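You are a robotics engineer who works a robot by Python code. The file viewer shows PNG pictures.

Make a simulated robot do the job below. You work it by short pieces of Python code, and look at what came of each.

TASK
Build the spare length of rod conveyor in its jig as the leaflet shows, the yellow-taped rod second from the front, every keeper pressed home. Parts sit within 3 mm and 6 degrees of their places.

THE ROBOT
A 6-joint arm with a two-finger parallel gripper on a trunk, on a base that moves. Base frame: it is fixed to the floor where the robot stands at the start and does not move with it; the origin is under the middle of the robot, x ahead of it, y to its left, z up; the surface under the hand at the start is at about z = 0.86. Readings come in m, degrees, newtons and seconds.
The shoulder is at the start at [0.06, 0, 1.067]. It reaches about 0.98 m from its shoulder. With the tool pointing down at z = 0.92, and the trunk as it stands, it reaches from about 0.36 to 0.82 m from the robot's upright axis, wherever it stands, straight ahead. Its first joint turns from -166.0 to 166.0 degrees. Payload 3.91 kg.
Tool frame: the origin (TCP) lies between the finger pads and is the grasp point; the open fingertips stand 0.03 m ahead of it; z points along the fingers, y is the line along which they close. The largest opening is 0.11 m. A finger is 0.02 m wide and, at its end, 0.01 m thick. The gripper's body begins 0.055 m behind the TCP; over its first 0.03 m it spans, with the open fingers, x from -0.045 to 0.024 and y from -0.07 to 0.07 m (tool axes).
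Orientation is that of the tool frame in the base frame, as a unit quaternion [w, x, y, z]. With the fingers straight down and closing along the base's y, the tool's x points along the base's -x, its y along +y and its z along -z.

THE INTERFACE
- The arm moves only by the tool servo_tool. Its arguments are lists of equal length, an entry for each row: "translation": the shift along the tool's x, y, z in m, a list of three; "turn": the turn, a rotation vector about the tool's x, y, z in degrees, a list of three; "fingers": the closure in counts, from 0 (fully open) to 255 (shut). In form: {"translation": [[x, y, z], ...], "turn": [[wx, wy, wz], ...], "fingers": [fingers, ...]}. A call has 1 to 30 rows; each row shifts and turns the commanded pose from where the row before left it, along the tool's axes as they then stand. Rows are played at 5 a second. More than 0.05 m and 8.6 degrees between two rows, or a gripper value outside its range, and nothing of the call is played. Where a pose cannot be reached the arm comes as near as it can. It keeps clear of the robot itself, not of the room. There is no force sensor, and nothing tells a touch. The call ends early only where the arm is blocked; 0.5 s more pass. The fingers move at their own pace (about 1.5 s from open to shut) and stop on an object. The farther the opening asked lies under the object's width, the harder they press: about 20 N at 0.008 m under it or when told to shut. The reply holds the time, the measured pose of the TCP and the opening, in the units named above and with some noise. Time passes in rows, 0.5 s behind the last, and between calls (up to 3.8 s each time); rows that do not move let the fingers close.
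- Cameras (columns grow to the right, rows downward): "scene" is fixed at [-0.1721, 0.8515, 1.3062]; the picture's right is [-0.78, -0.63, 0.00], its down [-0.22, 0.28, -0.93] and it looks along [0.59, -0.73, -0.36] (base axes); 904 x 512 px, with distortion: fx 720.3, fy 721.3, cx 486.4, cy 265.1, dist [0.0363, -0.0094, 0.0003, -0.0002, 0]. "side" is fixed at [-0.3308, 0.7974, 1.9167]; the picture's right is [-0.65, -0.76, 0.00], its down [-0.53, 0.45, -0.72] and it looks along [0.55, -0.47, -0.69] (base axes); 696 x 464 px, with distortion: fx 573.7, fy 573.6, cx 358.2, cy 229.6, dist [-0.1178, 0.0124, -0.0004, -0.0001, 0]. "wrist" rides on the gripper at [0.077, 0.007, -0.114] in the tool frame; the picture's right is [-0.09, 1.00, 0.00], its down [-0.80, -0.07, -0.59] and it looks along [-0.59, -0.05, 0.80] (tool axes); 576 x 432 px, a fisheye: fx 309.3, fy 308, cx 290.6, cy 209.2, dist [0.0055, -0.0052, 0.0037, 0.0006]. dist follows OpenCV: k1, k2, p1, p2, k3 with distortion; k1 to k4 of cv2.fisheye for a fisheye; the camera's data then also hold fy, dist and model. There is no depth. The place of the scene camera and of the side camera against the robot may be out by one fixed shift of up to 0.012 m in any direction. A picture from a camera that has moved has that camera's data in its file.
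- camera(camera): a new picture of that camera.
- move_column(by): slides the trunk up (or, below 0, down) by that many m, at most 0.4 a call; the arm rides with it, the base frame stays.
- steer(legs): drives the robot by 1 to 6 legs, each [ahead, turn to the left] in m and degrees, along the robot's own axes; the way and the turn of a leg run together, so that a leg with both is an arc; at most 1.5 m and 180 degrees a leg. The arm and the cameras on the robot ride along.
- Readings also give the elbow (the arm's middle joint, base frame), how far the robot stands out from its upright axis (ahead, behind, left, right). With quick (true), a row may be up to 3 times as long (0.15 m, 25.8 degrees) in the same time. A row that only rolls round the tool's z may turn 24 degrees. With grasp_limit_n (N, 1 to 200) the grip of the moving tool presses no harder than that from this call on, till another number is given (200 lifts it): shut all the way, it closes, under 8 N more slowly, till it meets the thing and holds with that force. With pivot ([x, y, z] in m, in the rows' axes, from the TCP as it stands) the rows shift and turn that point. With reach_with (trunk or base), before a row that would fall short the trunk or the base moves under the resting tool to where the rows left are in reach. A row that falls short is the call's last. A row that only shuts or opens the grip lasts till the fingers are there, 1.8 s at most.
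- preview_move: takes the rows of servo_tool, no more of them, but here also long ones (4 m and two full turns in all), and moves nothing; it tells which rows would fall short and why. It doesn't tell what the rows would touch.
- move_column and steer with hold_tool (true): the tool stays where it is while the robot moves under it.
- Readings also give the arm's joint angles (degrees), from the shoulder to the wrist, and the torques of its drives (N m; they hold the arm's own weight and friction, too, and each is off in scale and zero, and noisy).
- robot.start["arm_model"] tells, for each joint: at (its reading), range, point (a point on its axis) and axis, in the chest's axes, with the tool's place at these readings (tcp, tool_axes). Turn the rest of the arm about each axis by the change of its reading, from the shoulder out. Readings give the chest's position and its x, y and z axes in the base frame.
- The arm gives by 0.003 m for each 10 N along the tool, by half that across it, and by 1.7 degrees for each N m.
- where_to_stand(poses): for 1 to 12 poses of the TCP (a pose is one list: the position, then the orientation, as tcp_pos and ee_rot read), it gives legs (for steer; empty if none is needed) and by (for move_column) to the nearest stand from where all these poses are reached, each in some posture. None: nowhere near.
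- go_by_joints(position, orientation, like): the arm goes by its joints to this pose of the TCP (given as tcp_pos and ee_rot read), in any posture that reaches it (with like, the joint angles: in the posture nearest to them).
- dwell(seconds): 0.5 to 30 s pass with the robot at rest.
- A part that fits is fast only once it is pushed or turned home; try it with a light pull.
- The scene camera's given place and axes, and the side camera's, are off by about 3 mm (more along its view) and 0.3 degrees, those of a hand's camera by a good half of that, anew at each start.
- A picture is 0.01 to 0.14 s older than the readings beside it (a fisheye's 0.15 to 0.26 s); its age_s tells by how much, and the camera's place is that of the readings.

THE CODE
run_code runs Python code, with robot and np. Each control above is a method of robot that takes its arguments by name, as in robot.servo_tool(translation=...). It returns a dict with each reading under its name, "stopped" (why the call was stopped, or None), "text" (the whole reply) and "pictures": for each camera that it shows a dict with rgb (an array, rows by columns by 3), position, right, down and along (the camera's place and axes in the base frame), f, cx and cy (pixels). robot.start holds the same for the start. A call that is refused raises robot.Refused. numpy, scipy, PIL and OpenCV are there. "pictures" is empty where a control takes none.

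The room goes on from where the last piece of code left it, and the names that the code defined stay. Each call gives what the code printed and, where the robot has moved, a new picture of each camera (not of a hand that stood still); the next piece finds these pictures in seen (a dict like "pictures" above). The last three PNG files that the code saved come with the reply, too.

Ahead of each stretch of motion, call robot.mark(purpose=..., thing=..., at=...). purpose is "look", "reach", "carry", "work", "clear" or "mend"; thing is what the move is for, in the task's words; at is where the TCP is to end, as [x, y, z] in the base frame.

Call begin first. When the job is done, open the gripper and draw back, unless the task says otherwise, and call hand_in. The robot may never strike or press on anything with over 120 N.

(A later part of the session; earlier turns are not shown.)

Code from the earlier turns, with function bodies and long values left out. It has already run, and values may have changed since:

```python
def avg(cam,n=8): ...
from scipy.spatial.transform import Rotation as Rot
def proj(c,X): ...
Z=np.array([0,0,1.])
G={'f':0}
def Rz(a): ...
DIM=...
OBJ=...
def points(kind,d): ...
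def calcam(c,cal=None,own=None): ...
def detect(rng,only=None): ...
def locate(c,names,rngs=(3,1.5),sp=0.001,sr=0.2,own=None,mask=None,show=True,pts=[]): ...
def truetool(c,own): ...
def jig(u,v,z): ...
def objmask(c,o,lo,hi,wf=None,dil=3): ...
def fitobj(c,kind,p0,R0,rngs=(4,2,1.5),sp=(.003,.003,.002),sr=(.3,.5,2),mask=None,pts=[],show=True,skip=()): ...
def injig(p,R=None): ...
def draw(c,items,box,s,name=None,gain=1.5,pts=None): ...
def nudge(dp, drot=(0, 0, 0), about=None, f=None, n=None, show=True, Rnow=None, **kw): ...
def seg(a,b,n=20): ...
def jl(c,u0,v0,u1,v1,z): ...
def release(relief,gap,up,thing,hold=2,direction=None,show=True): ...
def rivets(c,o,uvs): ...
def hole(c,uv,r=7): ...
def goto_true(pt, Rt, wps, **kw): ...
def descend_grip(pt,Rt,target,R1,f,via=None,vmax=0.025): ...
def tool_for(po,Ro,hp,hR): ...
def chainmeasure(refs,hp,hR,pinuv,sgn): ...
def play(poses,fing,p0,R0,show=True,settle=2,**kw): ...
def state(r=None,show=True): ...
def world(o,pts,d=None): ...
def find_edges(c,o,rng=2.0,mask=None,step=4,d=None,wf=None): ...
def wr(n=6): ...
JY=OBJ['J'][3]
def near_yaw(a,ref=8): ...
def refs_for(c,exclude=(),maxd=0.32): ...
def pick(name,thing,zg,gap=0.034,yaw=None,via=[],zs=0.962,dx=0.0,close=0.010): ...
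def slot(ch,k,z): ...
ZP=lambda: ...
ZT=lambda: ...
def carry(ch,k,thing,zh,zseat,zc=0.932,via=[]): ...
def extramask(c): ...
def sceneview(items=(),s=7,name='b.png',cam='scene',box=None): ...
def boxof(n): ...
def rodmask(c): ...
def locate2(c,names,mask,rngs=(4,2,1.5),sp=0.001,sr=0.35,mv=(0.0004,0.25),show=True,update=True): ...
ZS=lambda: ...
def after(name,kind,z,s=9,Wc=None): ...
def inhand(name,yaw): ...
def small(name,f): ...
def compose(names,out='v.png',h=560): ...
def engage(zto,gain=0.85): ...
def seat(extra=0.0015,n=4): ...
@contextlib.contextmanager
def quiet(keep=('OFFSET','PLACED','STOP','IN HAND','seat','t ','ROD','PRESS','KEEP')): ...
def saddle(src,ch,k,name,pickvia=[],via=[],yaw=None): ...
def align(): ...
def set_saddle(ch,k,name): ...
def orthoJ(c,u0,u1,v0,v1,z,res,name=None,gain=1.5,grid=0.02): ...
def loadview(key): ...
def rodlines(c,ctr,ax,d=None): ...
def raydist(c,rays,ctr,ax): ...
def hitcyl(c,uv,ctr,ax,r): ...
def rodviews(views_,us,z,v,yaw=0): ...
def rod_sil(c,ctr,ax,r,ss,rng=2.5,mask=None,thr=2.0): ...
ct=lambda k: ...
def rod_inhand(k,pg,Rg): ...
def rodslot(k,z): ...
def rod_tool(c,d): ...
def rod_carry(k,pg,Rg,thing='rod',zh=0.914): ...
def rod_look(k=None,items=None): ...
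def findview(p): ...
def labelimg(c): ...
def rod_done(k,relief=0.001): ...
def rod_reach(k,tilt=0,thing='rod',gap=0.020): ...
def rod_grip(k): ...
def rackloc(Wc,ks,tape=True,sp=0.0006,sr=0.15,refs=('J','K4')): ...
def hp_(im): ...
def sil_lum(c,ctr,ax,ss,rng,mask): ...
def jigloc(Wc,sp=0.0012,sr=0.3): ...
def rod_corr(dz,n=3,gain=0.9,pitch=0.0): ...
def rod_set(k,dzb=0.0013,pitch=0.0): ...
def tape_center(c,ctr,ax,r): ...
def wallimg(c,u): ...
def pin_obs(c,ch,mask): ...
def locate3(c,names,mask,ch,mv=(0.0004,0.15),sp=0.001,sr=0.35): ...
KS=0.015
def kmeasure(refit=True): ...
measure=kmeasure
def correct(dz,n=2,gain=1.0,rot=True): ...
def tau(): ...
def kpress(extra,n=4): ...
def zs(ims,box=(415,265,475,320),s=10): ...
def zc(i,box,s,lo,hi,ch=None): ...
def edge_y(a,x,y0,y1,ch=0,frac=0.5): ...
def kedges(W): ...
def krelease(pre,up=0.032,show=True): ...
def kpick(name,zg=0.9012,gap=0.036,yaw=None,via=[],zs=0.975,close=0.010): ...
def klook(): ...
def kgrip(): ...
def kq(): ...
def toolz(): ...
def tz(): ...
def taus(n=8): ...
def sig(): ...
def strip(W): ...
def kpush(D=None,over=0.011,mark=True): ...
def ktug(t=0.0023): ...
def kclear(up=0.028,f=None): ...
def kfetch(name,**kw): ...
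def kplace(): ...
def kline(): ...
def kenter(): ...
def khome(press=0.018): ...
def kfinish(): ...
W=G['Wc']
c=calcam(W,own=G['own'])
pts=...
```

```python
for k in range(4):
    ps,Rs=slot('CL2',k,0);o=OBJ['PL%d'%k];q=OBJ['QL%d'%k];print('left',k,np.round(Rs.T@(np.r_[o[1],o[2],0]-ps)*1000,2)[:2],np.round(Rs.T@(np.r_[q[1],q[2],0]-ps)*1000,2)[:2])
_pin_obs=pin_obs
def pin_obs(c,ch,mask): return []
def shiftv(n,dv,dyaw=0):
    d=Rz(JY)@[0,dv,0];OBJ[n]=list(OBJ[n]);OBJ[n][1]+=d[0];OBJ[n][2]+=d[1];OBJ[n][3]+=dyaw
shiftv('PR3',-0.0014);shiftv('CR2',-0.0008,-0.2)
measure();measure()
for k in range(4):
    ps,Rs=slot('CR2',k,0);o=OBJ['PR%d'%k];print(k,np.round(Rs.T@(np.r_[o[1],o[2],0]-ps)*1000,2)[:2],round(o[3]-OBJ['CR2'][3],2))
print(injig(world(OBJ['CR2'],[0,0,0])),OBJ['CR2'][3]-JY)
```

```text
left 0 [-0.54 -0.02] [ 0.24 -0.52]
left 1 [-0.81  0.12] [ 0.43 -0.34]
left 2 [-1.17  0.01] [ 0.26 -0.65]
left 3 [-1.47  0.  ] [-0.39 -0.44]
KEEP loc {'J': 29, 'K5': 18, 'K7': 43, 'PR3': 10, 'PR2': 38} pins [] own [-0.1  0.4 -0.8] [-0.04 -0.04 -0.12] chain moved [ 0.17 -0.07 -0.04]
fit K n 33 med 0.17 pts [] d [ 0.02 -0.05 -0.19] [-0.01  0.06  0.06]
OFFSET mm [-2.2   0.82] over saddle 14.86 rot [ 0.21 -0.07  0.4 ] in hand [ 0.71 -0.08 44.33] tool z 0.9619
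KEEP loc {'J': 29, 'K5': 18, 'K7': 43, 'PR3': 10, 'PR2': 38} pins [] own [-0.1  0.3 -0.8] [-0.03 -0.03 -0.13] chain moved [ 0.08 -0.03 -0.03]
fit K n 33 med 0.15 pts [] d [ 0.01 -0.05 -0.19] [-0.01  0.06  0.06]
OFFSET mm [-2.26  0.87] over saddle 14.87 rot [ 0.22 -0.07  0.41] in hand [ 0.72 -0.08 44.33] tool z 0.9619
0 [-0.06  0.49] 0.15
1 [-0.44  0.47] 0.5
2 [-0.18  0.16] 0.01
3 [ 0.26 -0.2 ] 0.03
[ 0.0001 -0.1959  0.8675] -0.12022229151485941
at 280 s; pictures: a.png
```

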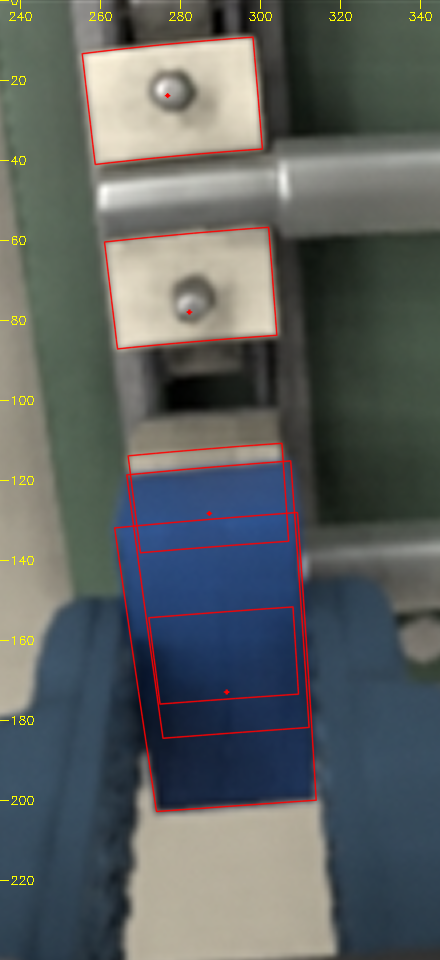

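```python
AIM=np.array([0.0002,0.0,0])
def kput():
    e,a,Rs=G['e'],G['a'],G['Rs']
    if np.hypot(*(e-AIM)[:2])>0.007: print('far off');return False
    if np.hypot(*(e-AIM)[:2])>0.0013:
        p,R=G.pop('true');Q=Rot.from_rotvec(np.radians(Rs@(-a*[0,0,0.8]))).as_matrix()
        p1=G['po']+Q@(p-G['po'])+Rs@(-(e-AIM)*[0.85,0.85,0]);dz=e[2]-KS-0.0131
        play([(p1-Z*dz*t,Q@R) for t in (0.5,1.0)],G['f'],p,R,show=False);kline()
    return kenter() and kfinish()
kput()
```

```text
["KEEP loc {'J': 28, 'K5': 18, 'K7': 44, 'PR3': 11, 'PR2': 38} pins [] own [-1.   0.6  0.7] [-0.25 -0.07 -0.09] chain moved [ 0.02  0.04 -0.01]", 'OFFSET mm [-0.2   0.33] over saddle 13.37 rot [ 0.06 -0.08 -0.11] in hand [ 0.78 -0.06 44.24] tool z 0.9603'] [0.07, -12.28, 0.23, -11.33, 0.1, 0.24, -0.61]
    ["KEEP loc {'J': 27, 'K5': 17, 'K7': 45, 'PR3': 11, 'PR2': 40} pins [] own [-0.5  0.7 -0.3] [-0.04 -0.07 -0.02] chain moved [-0.01  0.01 -0.02]", 'OFFSET mm [0.9  0.66] over saddle 10.76 rot [-0.01 -0.17 -0.03] in hand [ 0.8  -0.07 44.23] tool z 0.9577'] [-0.19, -10.88, 0.0, -8.75, 0.39, 0.53, -0.55]
    ["KEEP loc {'J': 28, 'K5': 17, 'K7': 45, 'PR3': 11, 'PR2': 42} pins [] own [ 1.1 -0.2 -0.1] [-0.34 -0.12 -0.04] chain moved [-0.03  0.05 -0.02]", 'OFFSET mm [0.07 0.29] over saddle 9.25 rot [-0.01 -0.09 -0.06] in hand [ 0.74 -0.05 44.29] tool z 0.9562'] [-0.52, -11.95, 0.28, -10.57, 0.11, 0.08, -0.58]
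    ["KEEP loc {'J': 26, 'K5': 10, 'K7': 47, 'PR2': 41} pins [] own [-0.8 -0.   0.1] [-0.27 -0.04 -0.17] chain moved [-0.02  0.14  0.01]", 'OFFSET mm [-0.21  0.25] over saddle 1.40 rot [ 0.1   0.04 -0.14] in hand [ 0.71 -0.03 44.32] tool z 0.9484'] [0.6, -10.5, 0.25, -10.01, -0.16, -0.54, -0.53]
t 288.2 stopped None tcp [0.4865, -0.2084, 0.9569] yaw 7.68 tilt [ 0.48 -0.31] gap 0.0001 
  q [24.5, 18.3, 0.0, 102.1, 0.0, 59.2, -32.2] tau [0.81, 5.09, 0.21, 7.9, -0.32, 0.49, -0.62]
  rows 13 err mm [-0.07 -2.13 18.6 ] deg [-0.31 -0.48  0.12]
PLACED [-0.17 -0.08  0.38] [-0.01 -0.04 -0.05] chain [ 0.0001 -0.1957] -0.16
at 290 s; pictures: scene, wrist, side, c.png, a.png, b.png
```

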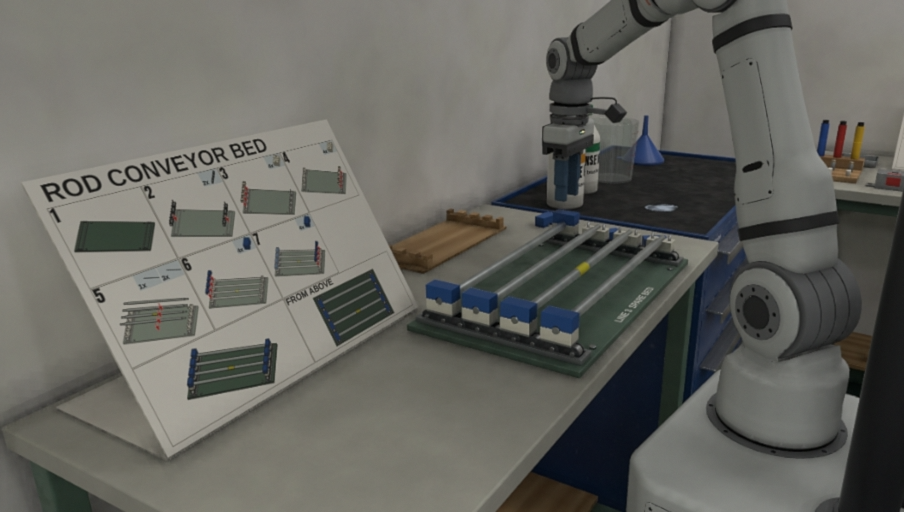

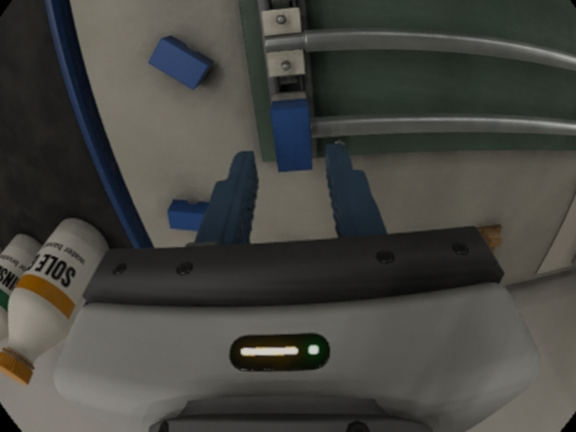

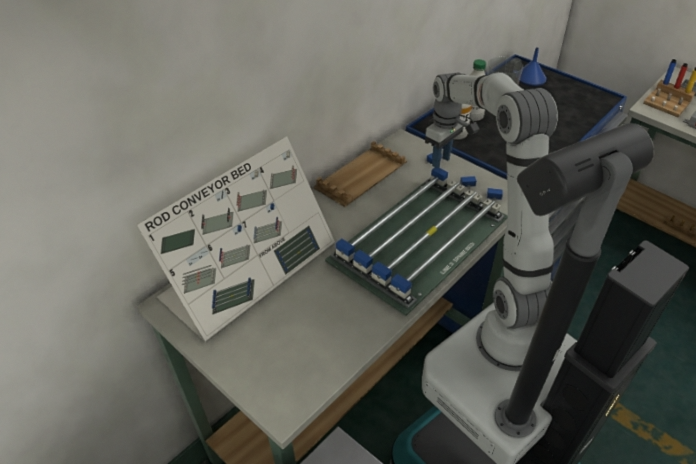

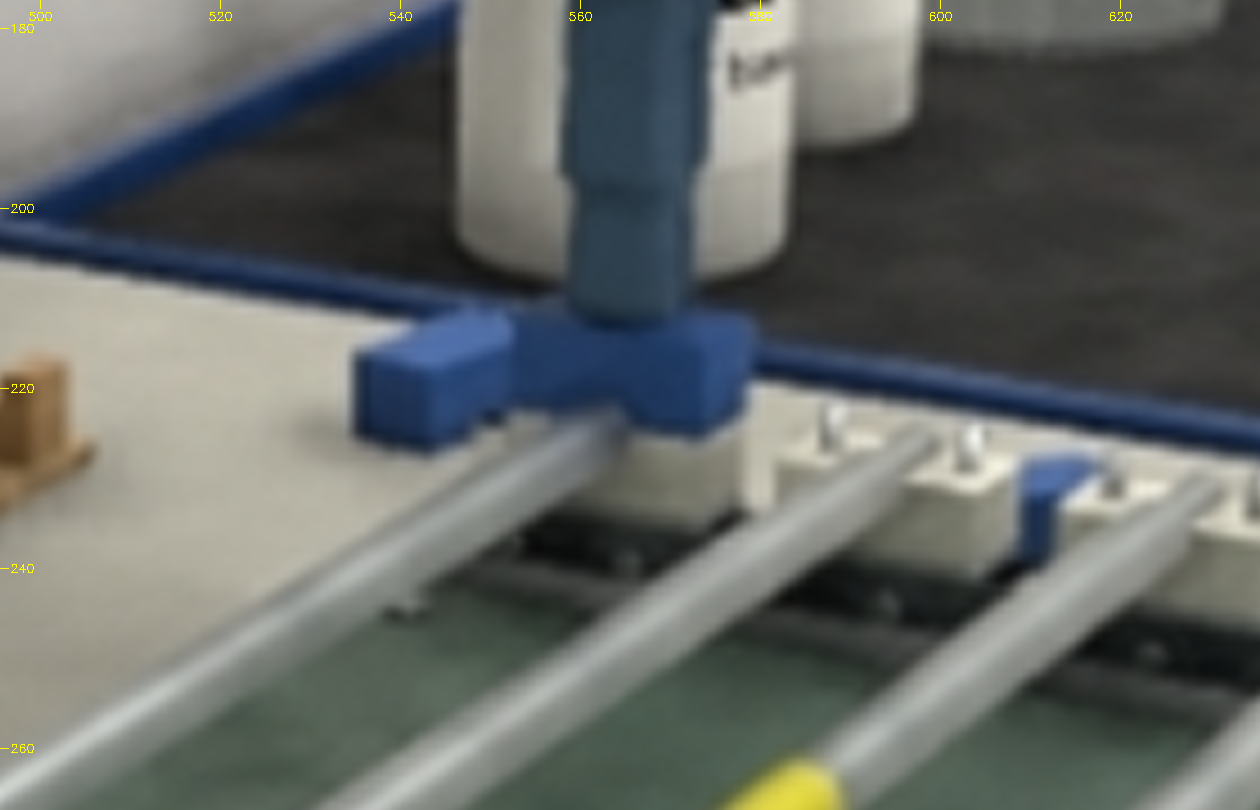

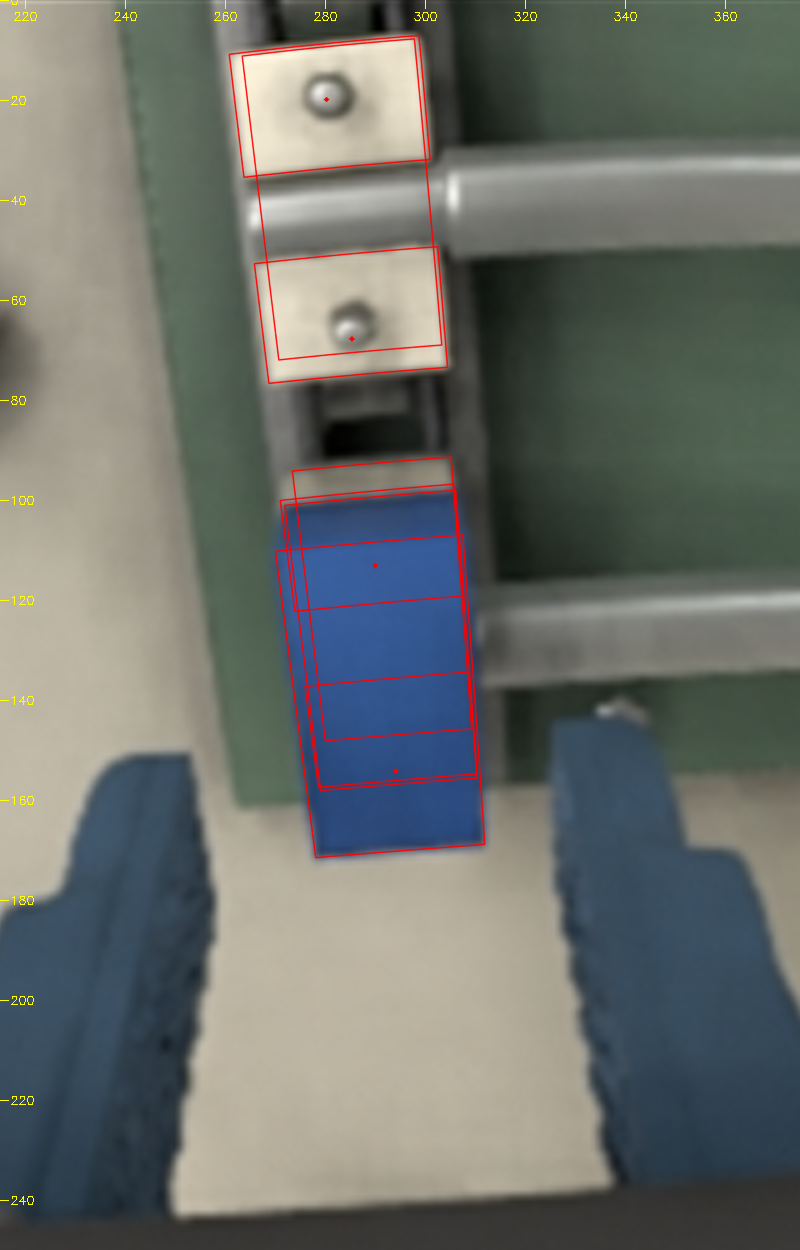

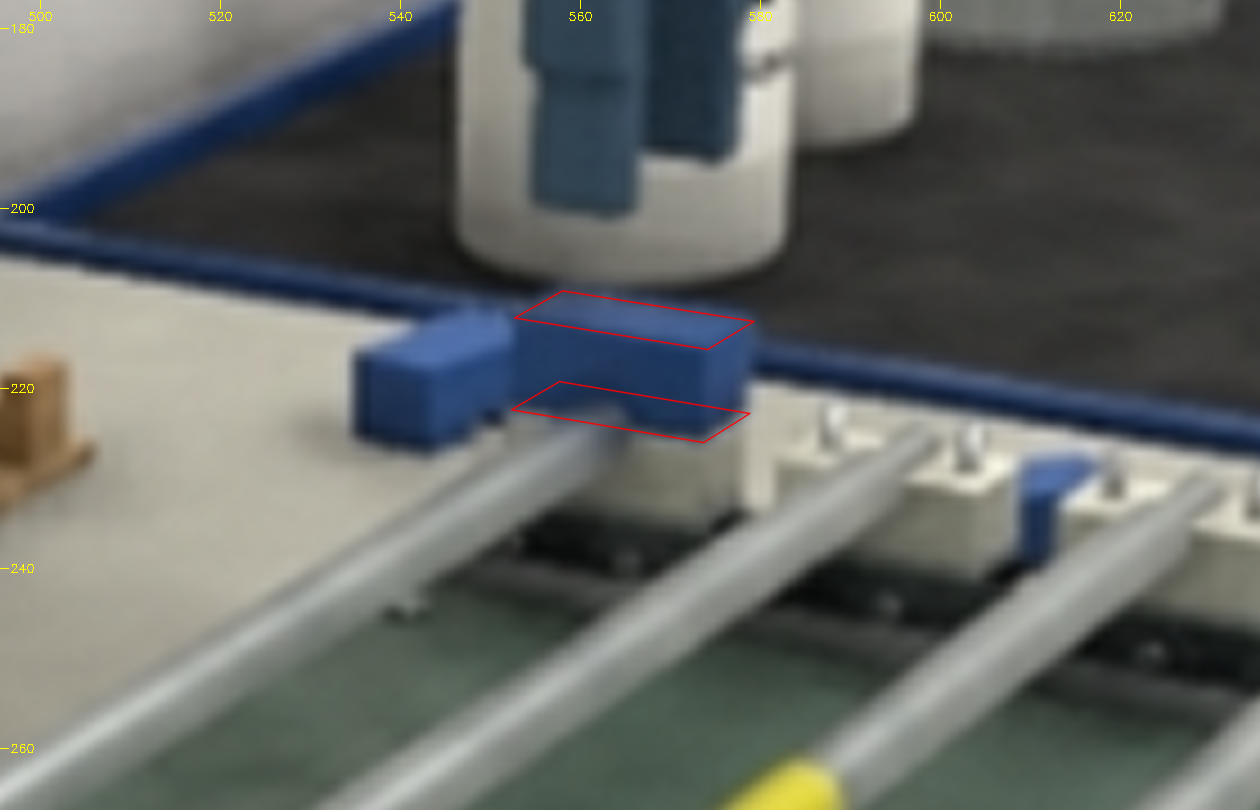

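```python
AIM=np.array([0.0,0.0001,0])
if kfetch('K5',yaw=near_yaw(OBJ['K5'][3])-180):
    kgrip()
    if 0.019<G['r']['finger_gap']<0.024:
        carry('CR2',2,'keeper',ZT()+0.0052,DIM['zt']+ZS()+0.016,zc=0.936)
```

```text
t 293.6 stopped None tcp [0.5938, -0.3017, 0.9213] yaw -92.59 tilt [-0.09 -0.24] gap 0.0361 
['t 293.6 stopped None tcp [0.5938, -0.3017, 0.9213] yaw -92.59 tilt [-0.09 -0.24] gap 0.0361 ', 'fit K n 77 med 0.17 pts [] d [ 1.17 -0.84  1.18] [-0.02  0.13 -0.79]', 'SEEN [ 0.5906 -0.3018  0.8586] yaw -93.67 from tool [ -2.4   0.5 -62.7] tool yaw -92.59']
t 295.7 stopped None tcp [0.5927, -0.2997, 0.9018] yaw -93.89 tilt [-0.07  0.41] gap 0.0214 
  q [28.3, 39.7, 0.0, 75.7, 0.3, 64.7, 65.5] tau [-0.23, -18.53, 0.22, -11.08, 0.12, 0.19, -0.55]
  rows 7 err mm [ 1.31  1.46 -0.58] deg [ 0.41  0.07 -0.22]
located {'J': (13, 0.08), 'K7': (48, 0.13), 'K8': (34, 0.08), 'QR3': (18, 0.04)} 
  own [ 0.71  0.47 -0.3 ] [-0.07 -0.01  0.05] sd [0.28 0.5  0.52] tool [ 0.5927 -0.3     0.9016] yaw -93.83 tilt [-0.03  0.3 ]
  moved {'QR3': [-0.44, -0.19, -0.07]}
fit K n 37 med 0.13 pts [] d [-1.77 -0.05  0.06] [-0.    0.19 -0.03]
IN HAND [-0.38 -0.05 44.13] [ 0.0523 -0.1118 -0.0303]
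t 300.0 stopped None tcp [0.4254, -0.2141, 0.9643] yaw 7.57 tilt [ 0.02 -0.23] gap 0.0214 
  q [28.5, 10.9, 0.0, 111.0, -0.2, 58.0, -35.9] tau [-0.46, -9.76, 0.35, -10.95, 0.11, 0.18, -0.48]
  rows 20 err mm [-3.19  0.    1.97] deg [-0.16 -0.12 -0.25]
KEEP loc {'J': 33, 'K7': 47, 'K8': 44, 'PR2': 11, 'PR1': 25, 'QR3': 1} pins [] own [-0.5  0.5  0.6] [-0.04 -0.07 -0.04] chain moved [-0.01  0.03 -0.01]
fit K n 20 med 0.06 pts [] d [-0.09 -0.05  0.02] [0.01 0.02 0.03]
OFFSET mm [-3.45  0.6 ] over saddle 18.21 rot [-0.17 -0.13 -0.25] in hand [-0.3  -0.1  44.11] tool z 0.9650
at 300 s; pictures: scene, wrist, side, c.png, a.png
```

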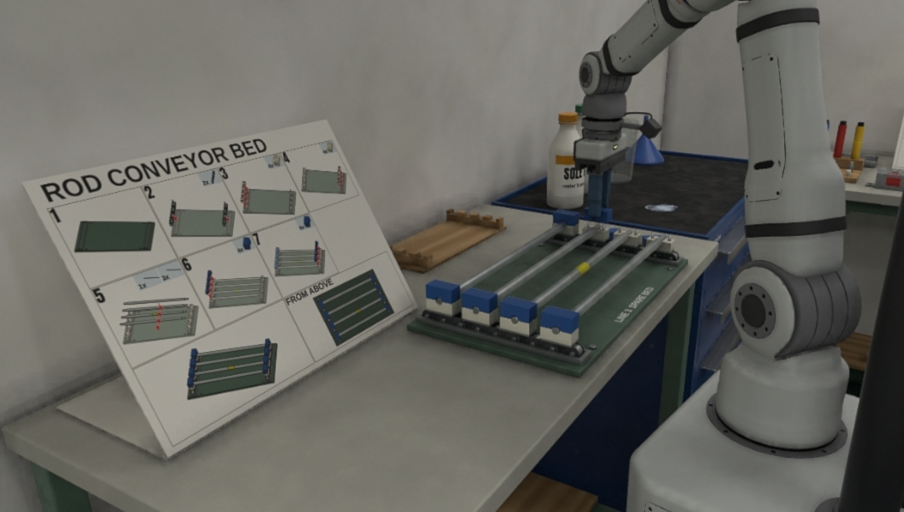

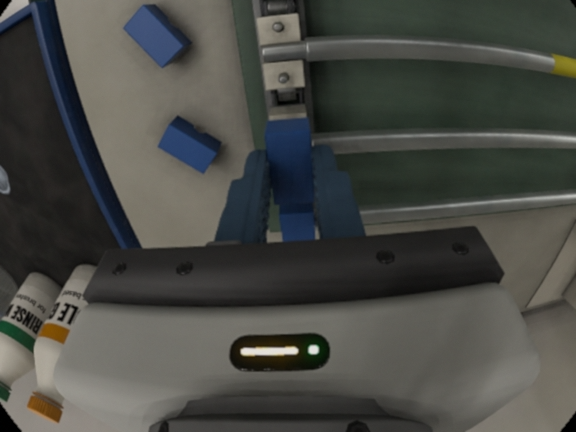

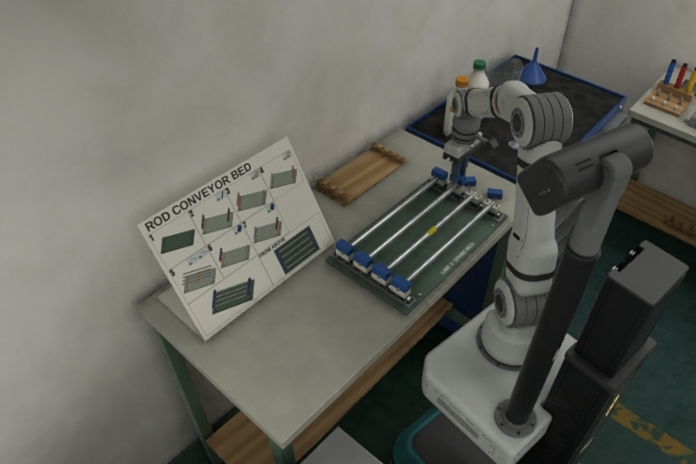

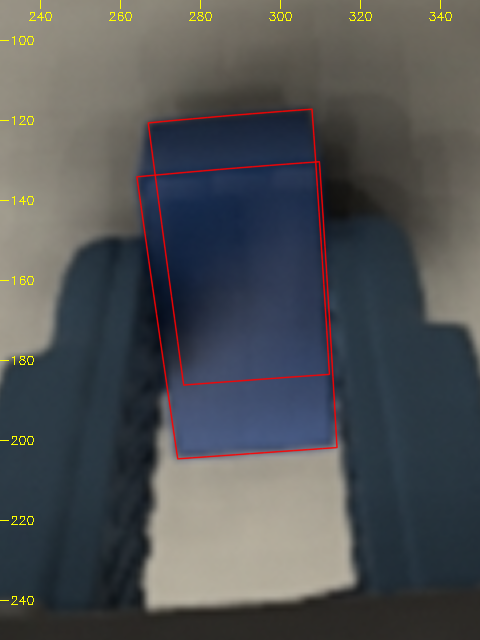

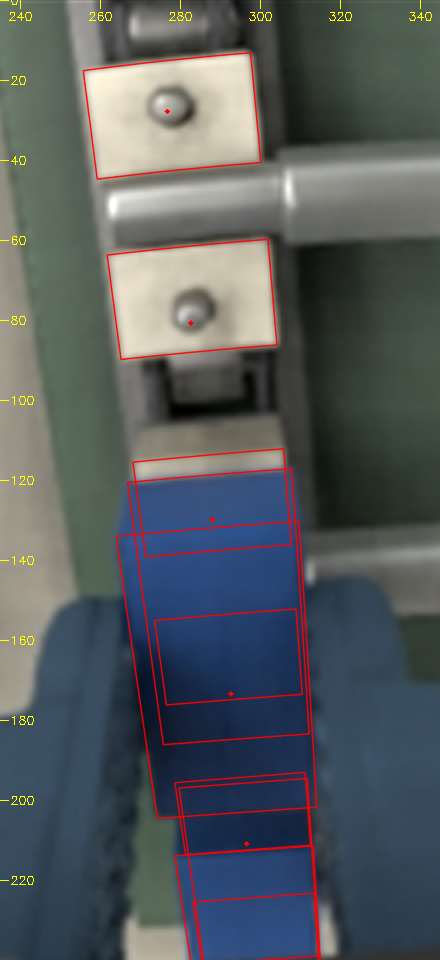

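```python
AIM=np.array([-0.0003,0.0001,0]);kput()
```

```text
["KEEP loc {'J': 31, 'K7': 47, 'K8': 42, 'PR2': 11, 'PR1': 38} pins [] own [-0.8  0.3  0.2] [-0.08 -0.17 -0.05] chain moved [ 0.02  0.05 -0.02]", 'OFFSET mm [-1.1   0.11] over saddle 11.75 rot [-0.26 -0.08  0.23] in hand [-0.28 -0.11 44.13] tool z 0.9586'] [-0.17, -9.9, 0.29, -11.09, 0.05, 0.31, -0.52]
    ["KEEP loc {'J': 30, 'K7': 47, 'K8': 41, 'PR2': 11, 'PR1': 39} pins [] own [-0.1 -0.5  0.7] [-0.29 -0.13 -0.01] chain moved [-0.02  0.08 -0.01]", 'OFFSET mm [-0.2  -0.06] over saddle 9.40 rot [-0.47  0.15  0.19] in hand [-0.29 -0.09 44.19] tool z 0.9563'] [-1.23, -9.85, 0.07, -11.46, 0.88, -0.27, -0.66]
    ["KEEP loc {'J': 30, 'K7': 49, 'K8': 41, 'PR2': 2, 'PR1': 39} pins [] own [-0.1 -0.7 -0.2] [-0.14 -0.1  -0.03] chain moved [0.18 0.13 0.  ]", 'OFFSET mm [-0.08 -0.04] over saddle 2.02 rot [-0.12  0.15  0.21] in hand [-0.35 -0.11 44.35] tool z 0.9491'] [-0.96, -8.07, 0.3, -10.46, 0.39, -0.43, -0.49]
t 307.1 stopped None tcp [0.4289, -0.2136, 0.9574] yaw 8.02 tilt [ 0.35 -0.09] gap 0.0 
  q [28.3, 12.1, 0.0, 110.9, 0.1, 56.8, -36.4] tau [0.18, 5.53, 0.37, 6.31, -0.11, -0.16, -0.59]
  rows 13 err mm [-0.17  0.28 19.1 ] deg [-0.09 -0.35  0.05]
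PLACED [ 0.16 -0.03  0.73] [-0.04  0.05  0.14] chain [ 0.0003 -0.1954] -0.2
at 309 s; pictures: scene, wrist, side, c.png, a.png, b.png
```

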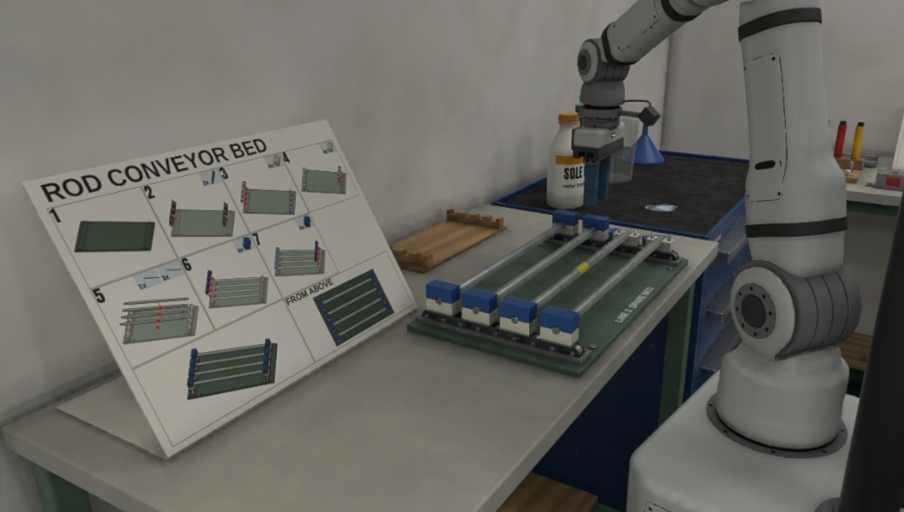

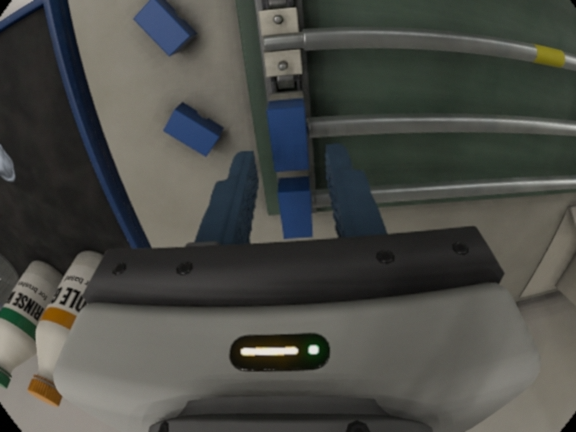

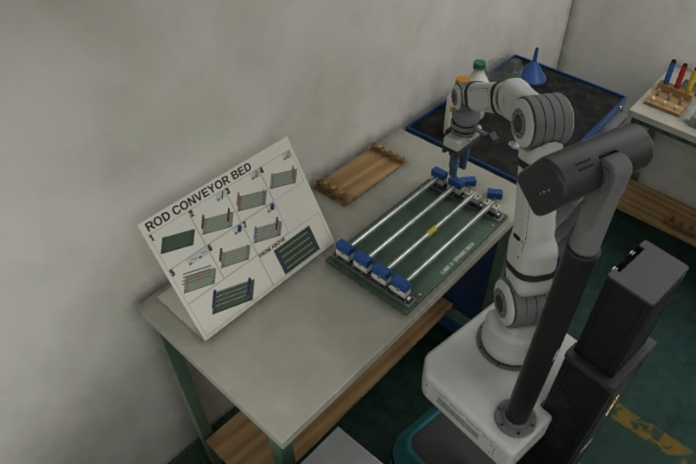

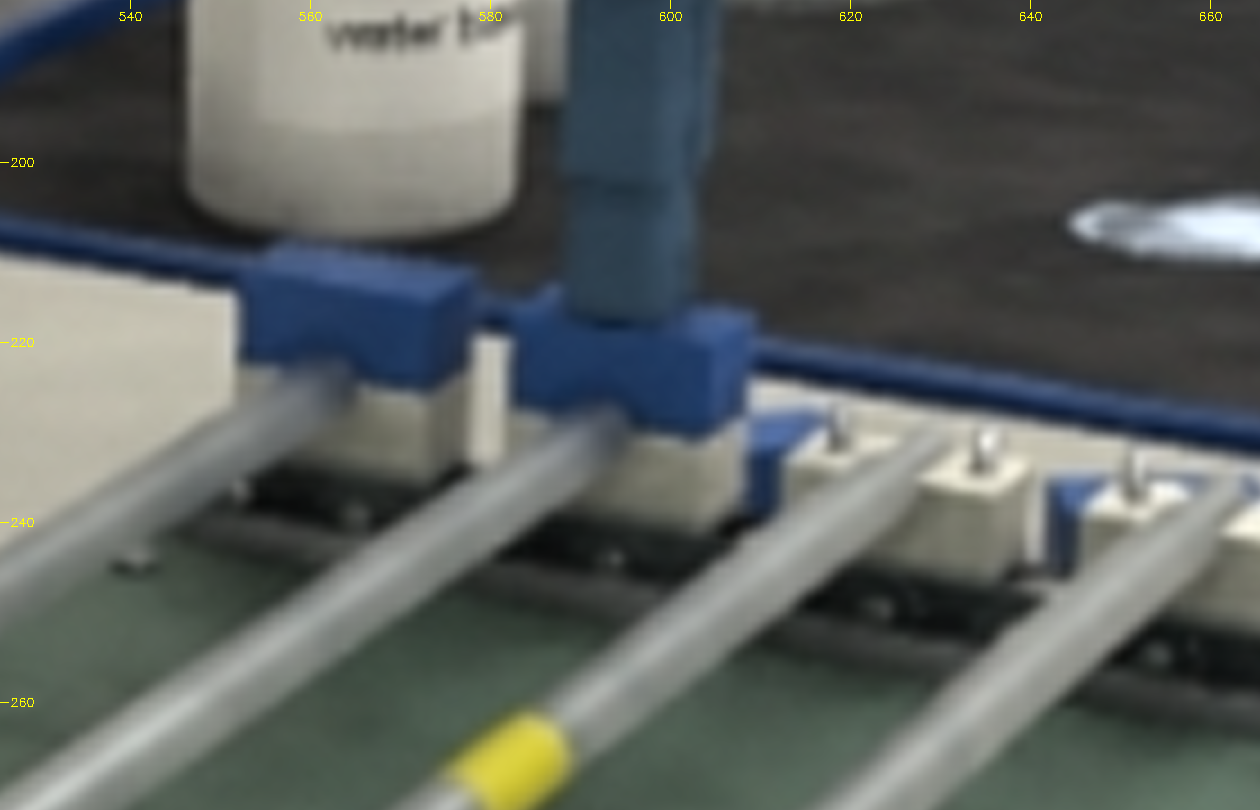

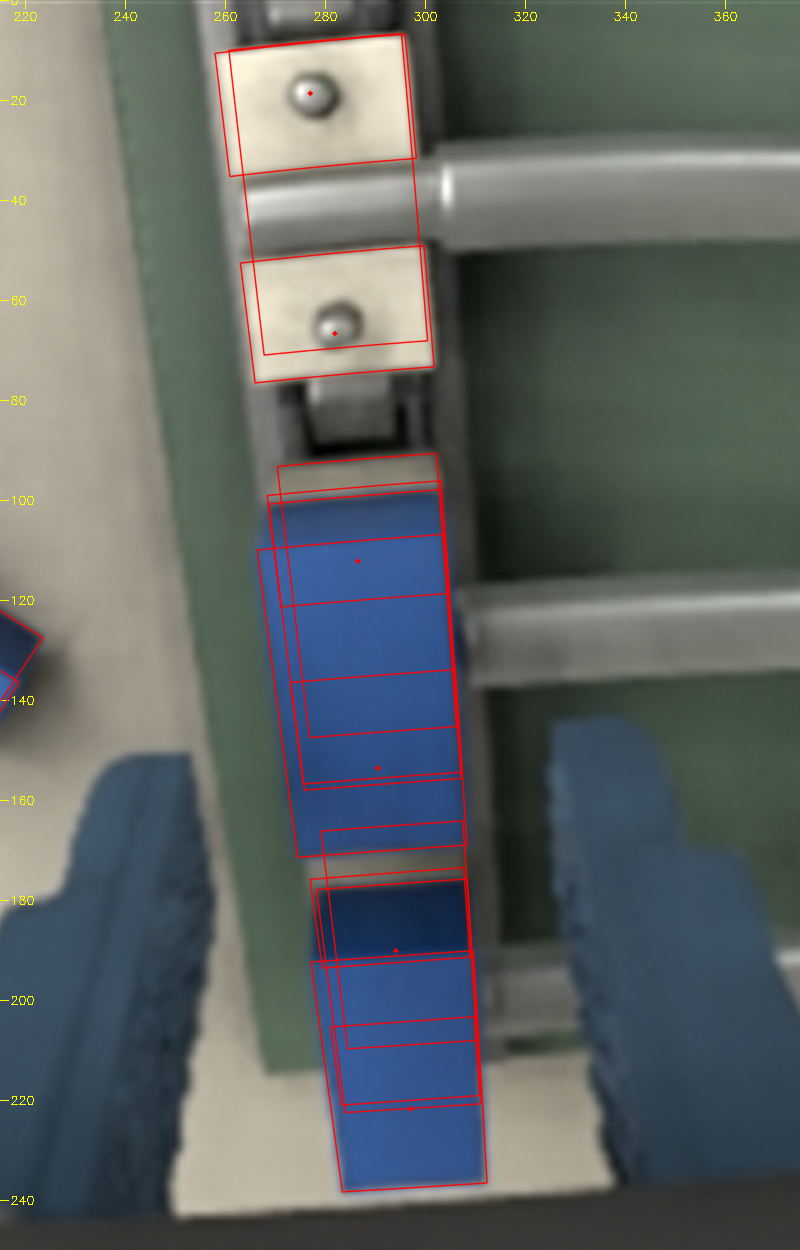

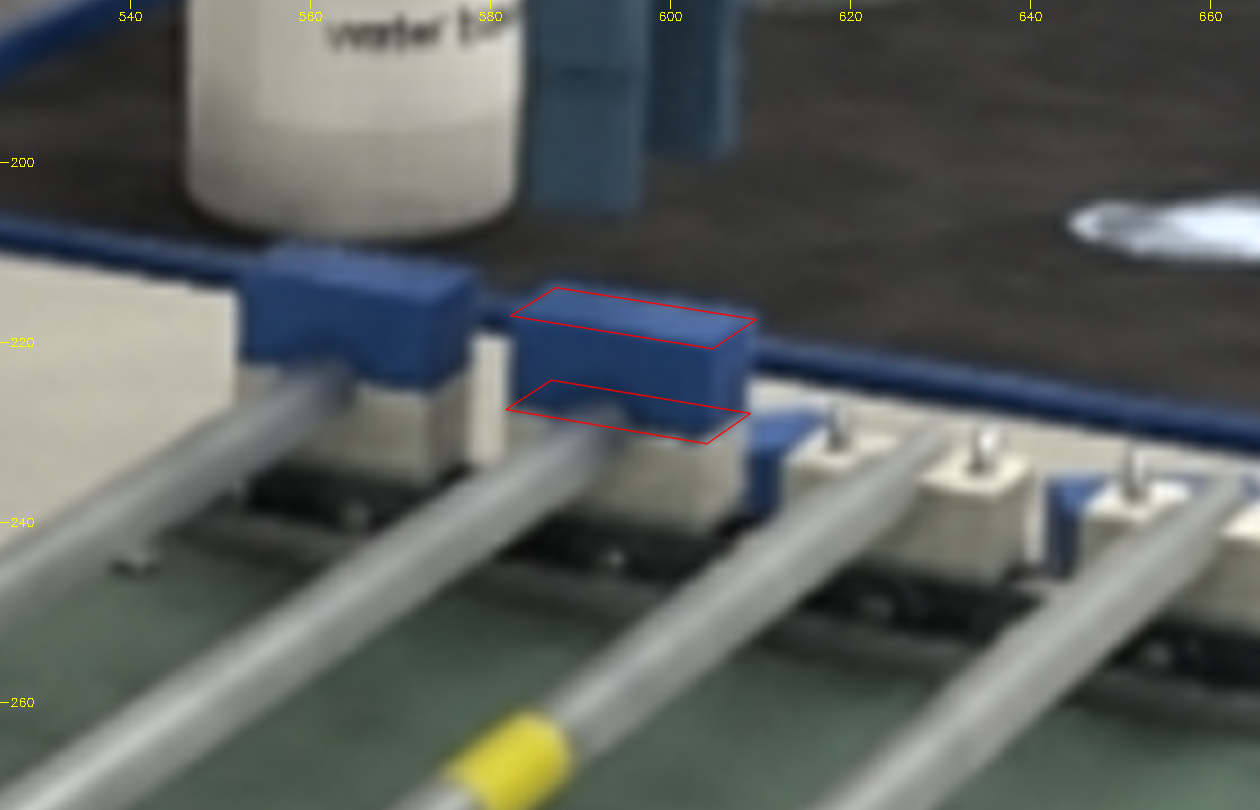

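```python
if kfetch('K7',zs=0.982):
    kgrip()
    if 0.019<G['r']['finger_gap']<0.024:
        carry('CR2',1,'keeper',ZT()+0.0052,DIM['zt']+ZS()+0.016,zc=0.936)
```

```text
t 311.1 stopped None tcp [0.4458, -0.293, 0.9199] yaw 55.95 tilt [-0.06  0.36] gap 0.0361 
['t 311.1 stopped None tcp [0.4458, -0.293, 0.9199] yaw 55.95 tilt [-0.06  0.36] gap 0.0361 ', 'fit K n 66 med 0.06 pts [] d [1.63 0.96 0.05] [-0.    0.   -0.15]', 'SEEN [ 0.4448 -0.2901  0.8575] yaw 55.60 from tool [ -0.2   3.5 -62.4] tool yaw 55.93']
t 313.2 stopped None tcp [0.4471, -0.2898, 0.9024] yaw 55.44 tilt [ 0.15 -0.05] gap 0.0215 
  q [35.1, 22.5, 0.0, 105.0, 0.0, 52.2, -90.5] tau [-0.09, -13.25, 0.12, -10.29, 0.03, 0.24, -0.6]
  rows 7 err mm [ 1.46 -0.34  1.15] deg [-0.05 -0.15 -0.16]
located {'J': (12, 0.34), 'K8': (62, 0.22), 'PR1': (20, 0.11), 'PR0': (13, 0.08)} 
  own [ 0.06 -2.17 -1.07] [0.17 0.14 0.  ] sd [0.55 0.23 0.39] tool [ 0.4461 -0.2922  0.9014] yaw 55.43 tilt [-0.    0.11]
  moved {'PR1': [-0.11, 0.07, -0.39], 'PR0': [-0.66, 0.22, 0.24]}
fit K n 33 med 0.07 pts [] d [-1.79 -0.1  -0.1 ] [ 0.01  0.01 -0.12]
IN HAND [ 0.77 -0.1  44.08] [-0.0482  0.0968 -0.1231]
t 316.3 stopped None tcp [0.3738, -0.2199, 0.9628] yaw 8.02 tilt [ 0.24 -0.21] gap 0.0215 
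  q [32.9, 5.4, 0.0, 118.5, -0.1, 55.8, -40.8] tau [-0.38, -8.51, 0.21, -10.94, 0.0, 0.3, -0.52]
  rows 14 err mm [1.72 1.67 0.52] deg [-0.27 -0.15  0.16]
KEEP loc {'J': 28, 'K8': 49, 'PR1': 11, 'PR0': 38, 'QR2': 1} pins [] own [-1.2  0.4 -1.1] [-0.09  0.24  0.02] chain moved [ 0.24 -0.16  0.01]
fit K n 22 med 0.11 pts [] d [-0.05 -0.04  0.01] [0.   0.02 0.02]
OFFSET mm [-0.02  1.82] over saddle 14.61 rot [-0.33  0.17  0.16] in hand [ 0.82 -0.15 44.07] tool z 0.9614
at 316 s; pictures: scene, wrist, side, c.png, a.png
```

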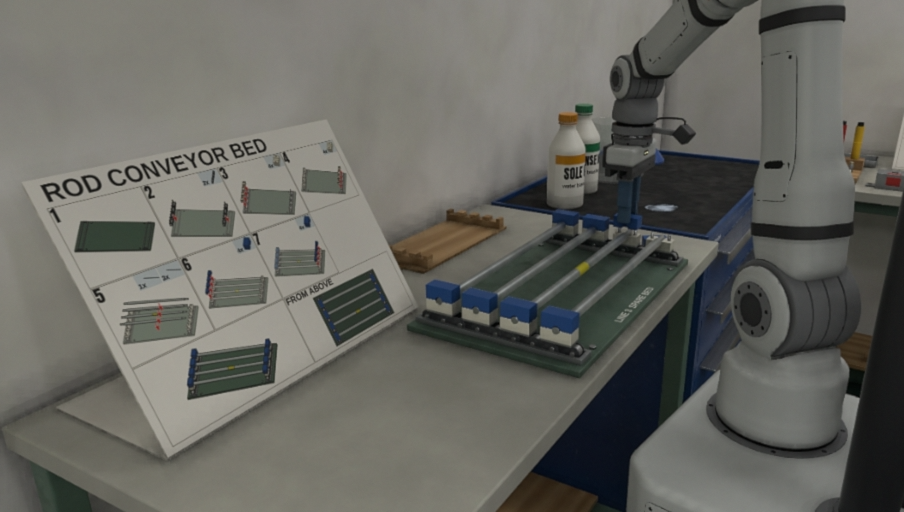

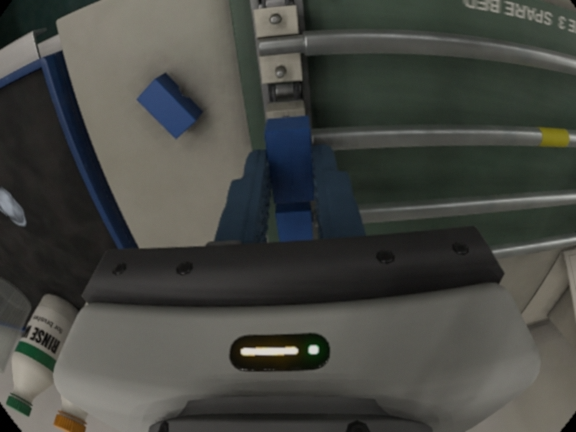

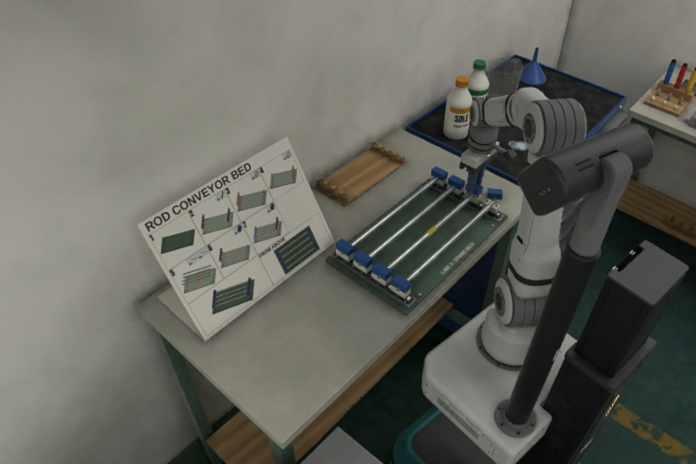

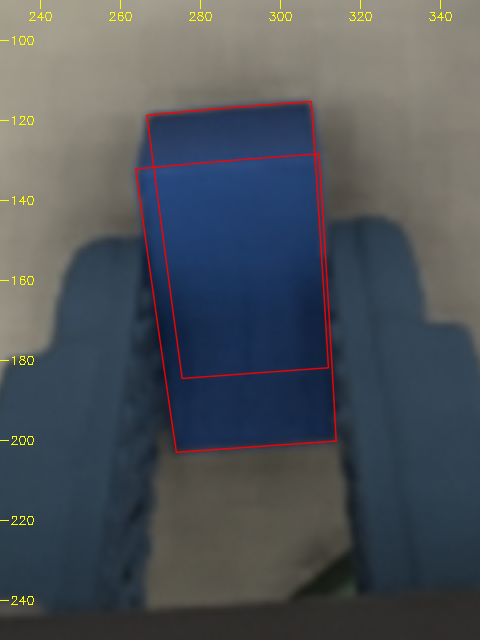

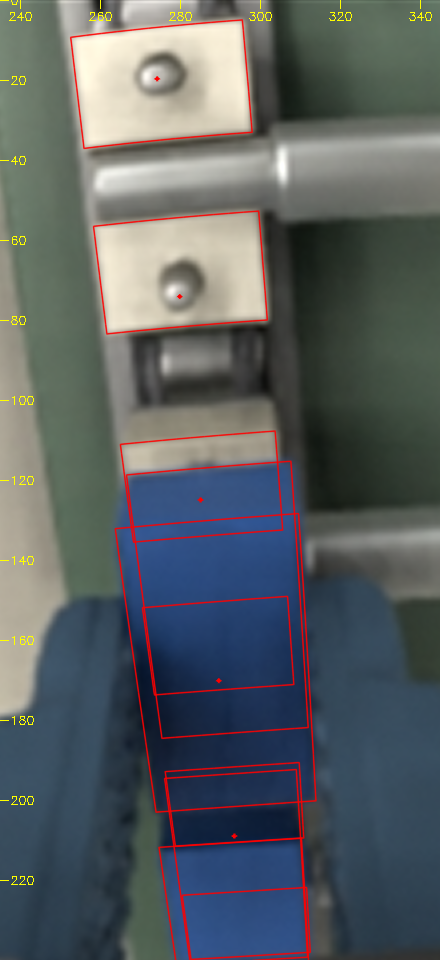

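```python
AIM=np.array([-0.0001,0.0001,0])
if kput():
    S_r1=avg('scene',6)
    if kfetch('K8',zs=0.982):
        kgrip()
        if 0.019<G['r']['finger_gap']<0.024:
            carry('CR2',0,'keeper',ZT()+0.0052,DIM['zt']+ZS()+0.016,zc=0.936)
```

```text
["KEEP loc {'J': 25, 'K8': 49, 'PR1': 11, 'PR0': 36, 'QR2': 1} pins [] own [-0.8  0.8  1. ] [-0.05  0.04 -0.01] chain moved [ 0.01 -0.03 -0.02]", 'OFFSET mm [0.02 0.52] over saddle 13.65 rot [-0.34 -0.04  0.16] in hand [ 0.82 -0.15 44.05] tool z 0.9604'] [-0.3, -8.68, 0.11, -10.57, 0.08, 0.23, -0.62]
    ["KEEP loc {'J': 30, 'K8': 50, 'PR1': 10, 'PR0': 39} pins [] own [-0.2  0.4  0.1] [-0.01 -0.04  0.08] chain moved [-0.05 -0.07 -0.01]", 'OFFSET mm [-0.73  0.17] over saddle 10.45 rot [-0.35 -0.09  0.21] in hand [ 0.8  -0.14 44.04] tool z 0.9572'] [0.0, -8.63, -0.13, -10.57, 0.09, 0.28, -0.57]
    ["KEEP loc {'J': 29, 'K8': 49, 'PR1': 11, 'PR0': 38} pins [] own [-0.4  0.5  0.4] [-0.05 -0.06  0.  ] chain moved [ 0.02  0.02 -0.01]", 'OFFSET mm [-0.71  0.02] over saddle 11.21 rot [-0.29 -0.1   0.19] in hand [ 0.81 -0.15 44.03] tool z 0.9579'] [-0.14, -8.11, 0.18, -10.97, 0.12, 0.22, -0.62]
    ["KEEP loc {'J': 28, 'K8': 49, 'PR1': 10, 'PR0': 38} pins [] own [-0.8  0.1  1.1] [-0.17  0.05 -0.03] chain moved [ 0.03 -0.04 -0.02]", 'OFFSET mm [-0.79  0.79] over saddle 10.34 rot [-0.51  0.01  0.2 ] in hand [ 0.81 -0.15 44.09] tool z 0.9571'] [-0.27, -8.1, 0.16, -10.59, 0.07, 0.35, -0.46]
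    ["KEEP loc {'J': 29, 'K8': 50, 'PR1': 11, 'PR0': 38} pins [] own [-0.5  0.6  0.7] [-0.02 -0.05 -0.01] chain moved [-0.03  0.05 -0.01]", 'OFFSET mm [0.2  0.32] over saddle 10.48 rot [-0.3  -0.13  0.21] in hand [ 0.81 -0.15 44.09] tool z 0.9573'] [-0.15, -8.4, 0.13, -10.83, 0.17, 0.11, -0.59]
not entered
at 322 s; pictures: scene, wrist, side, a.png
```

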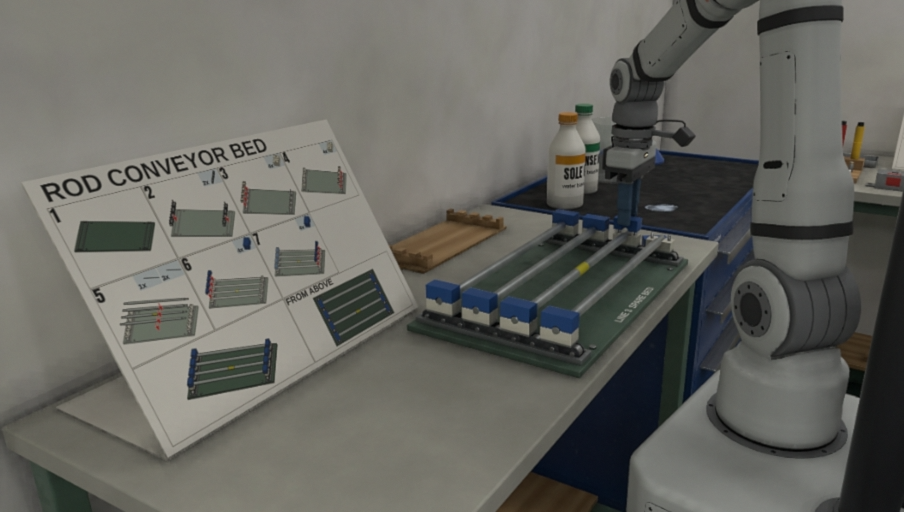

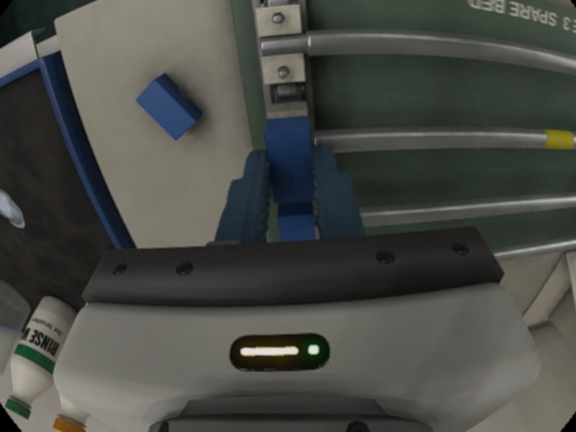

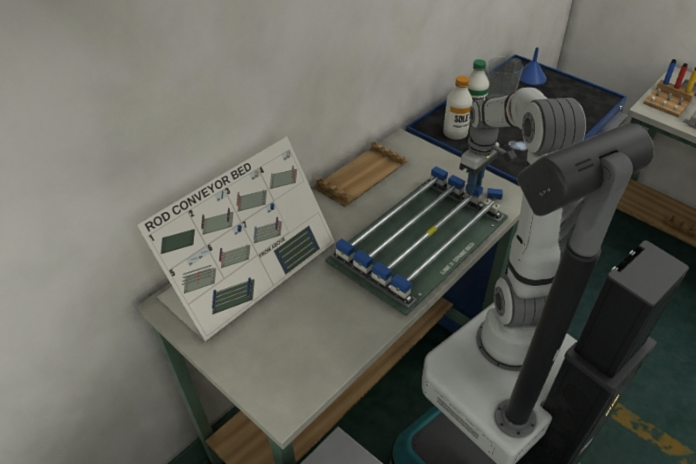

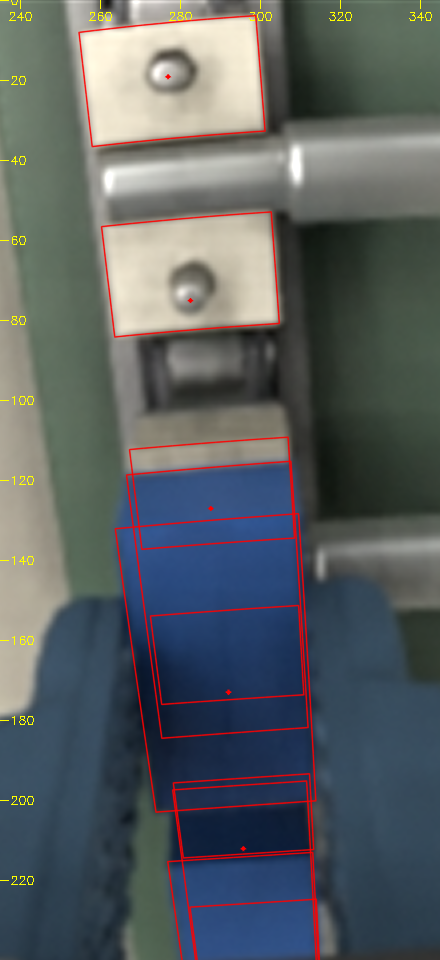

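```python
def kseat(lag=0.0):
    p,R=G.pop('true');e,Rs=G['e'],G['Rs'];dz=e[2]-KS-0.0004;lat=Rs@(-(e-AIM)*[0.4,0.4,0])
    play([(p+lat-Z*dz*t,R) for t in (0.2,0.45,0.75,1.0)],G['f'],p-Z*lag,R,show=False);kline()
    if G['e'][2]-KS>0.0032: print('not seated');return False
    return True
def kenter():
    t0=tau()
    p,R=G.pop('true');e,a,Rs=G['e'],G['a'],G['Rs'];dz=e[2]-KS-0.0085
    d=-(e-AIM)*[1,1,0];lat=Rs@np.where(np.abs(d)<0.0003,0,d*0.8)
    Q=Rot.from_rotvec(np.radians(Rs@(-a*[0,0,1]*(abs(a[2])>0.25)))).as_matrix();p1=G['po']+Q@(p-G['po'])+lat
    play([(p1-Z*dz*t,Q@R) for t in (0.1,0.55,1.0)],G['f'],p,R,show=False);kline()
    F=((tau()-t0)[[1,3]]/[0.36,0.34]).mean();print('load %.1f N'%F)
    if G['e'][2]-KS>0.0097 and np.hypot(*(G['e']-AIM)[:2])>0.0007:
        p,R=G.pop('true');lat=G['Rs']@(-(G['e']-AIM)*[0.8,0.8,0])
        play([(p+lat,R),(p+lat,R),(p+lat-Z*0.0015,R)],G['f'],p,R,show=False);kline()
        if G['e'][2]-KS>0.0097 and np.hypot(*(G['e']-AIM)[:2])>0.0007: print('not entered');return False
    return kseat()
if kseat(): kfinish()
```

```text
["KEEP loc {'J': 26, 'K8': 51, 'PR0': 40, 'QR2': 7} pins [] own [ 0.2  1.  -0. ] [-0.05  0.04 -0.03] chain moved [ 0.15  0.04 -0.  ]", 'OFFSET mm [-0.41 -0.1 ] over saddle 2.14 rot [-0.45  0.05  0.2 ] in hand [ 0.72 -0.14 44.3 ] tool z 0.9491'] [-0.54, -6.28, 0.25, -8.62, 0.15, 0.14, -0.58]
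t 326.6 stopped None tcp [0.3727, -0.2234, 0.9558] yaw 7.57 tilt [ 0.13 -0.22] gap 0.0 
  q [33.2, 6.5, 0.0, 118.3, -0.1, 55.2, -40.6] tau [-0.59, 8.09, 0.19, 7.65, 0.64, -0.44, -0.6]
  rows 13 err mm [ 0.94 -1.51 17.5 ] deg [-0.22 -0.13 -0.44]
PLACED [-0.16 -0.1   1.04] [-0.01  0.07 -0.03] chain [ 0.0007 -0.1956] -0.26
at 328 s; pictures: scene, wrist, side, c.png, a.png, b.png
```

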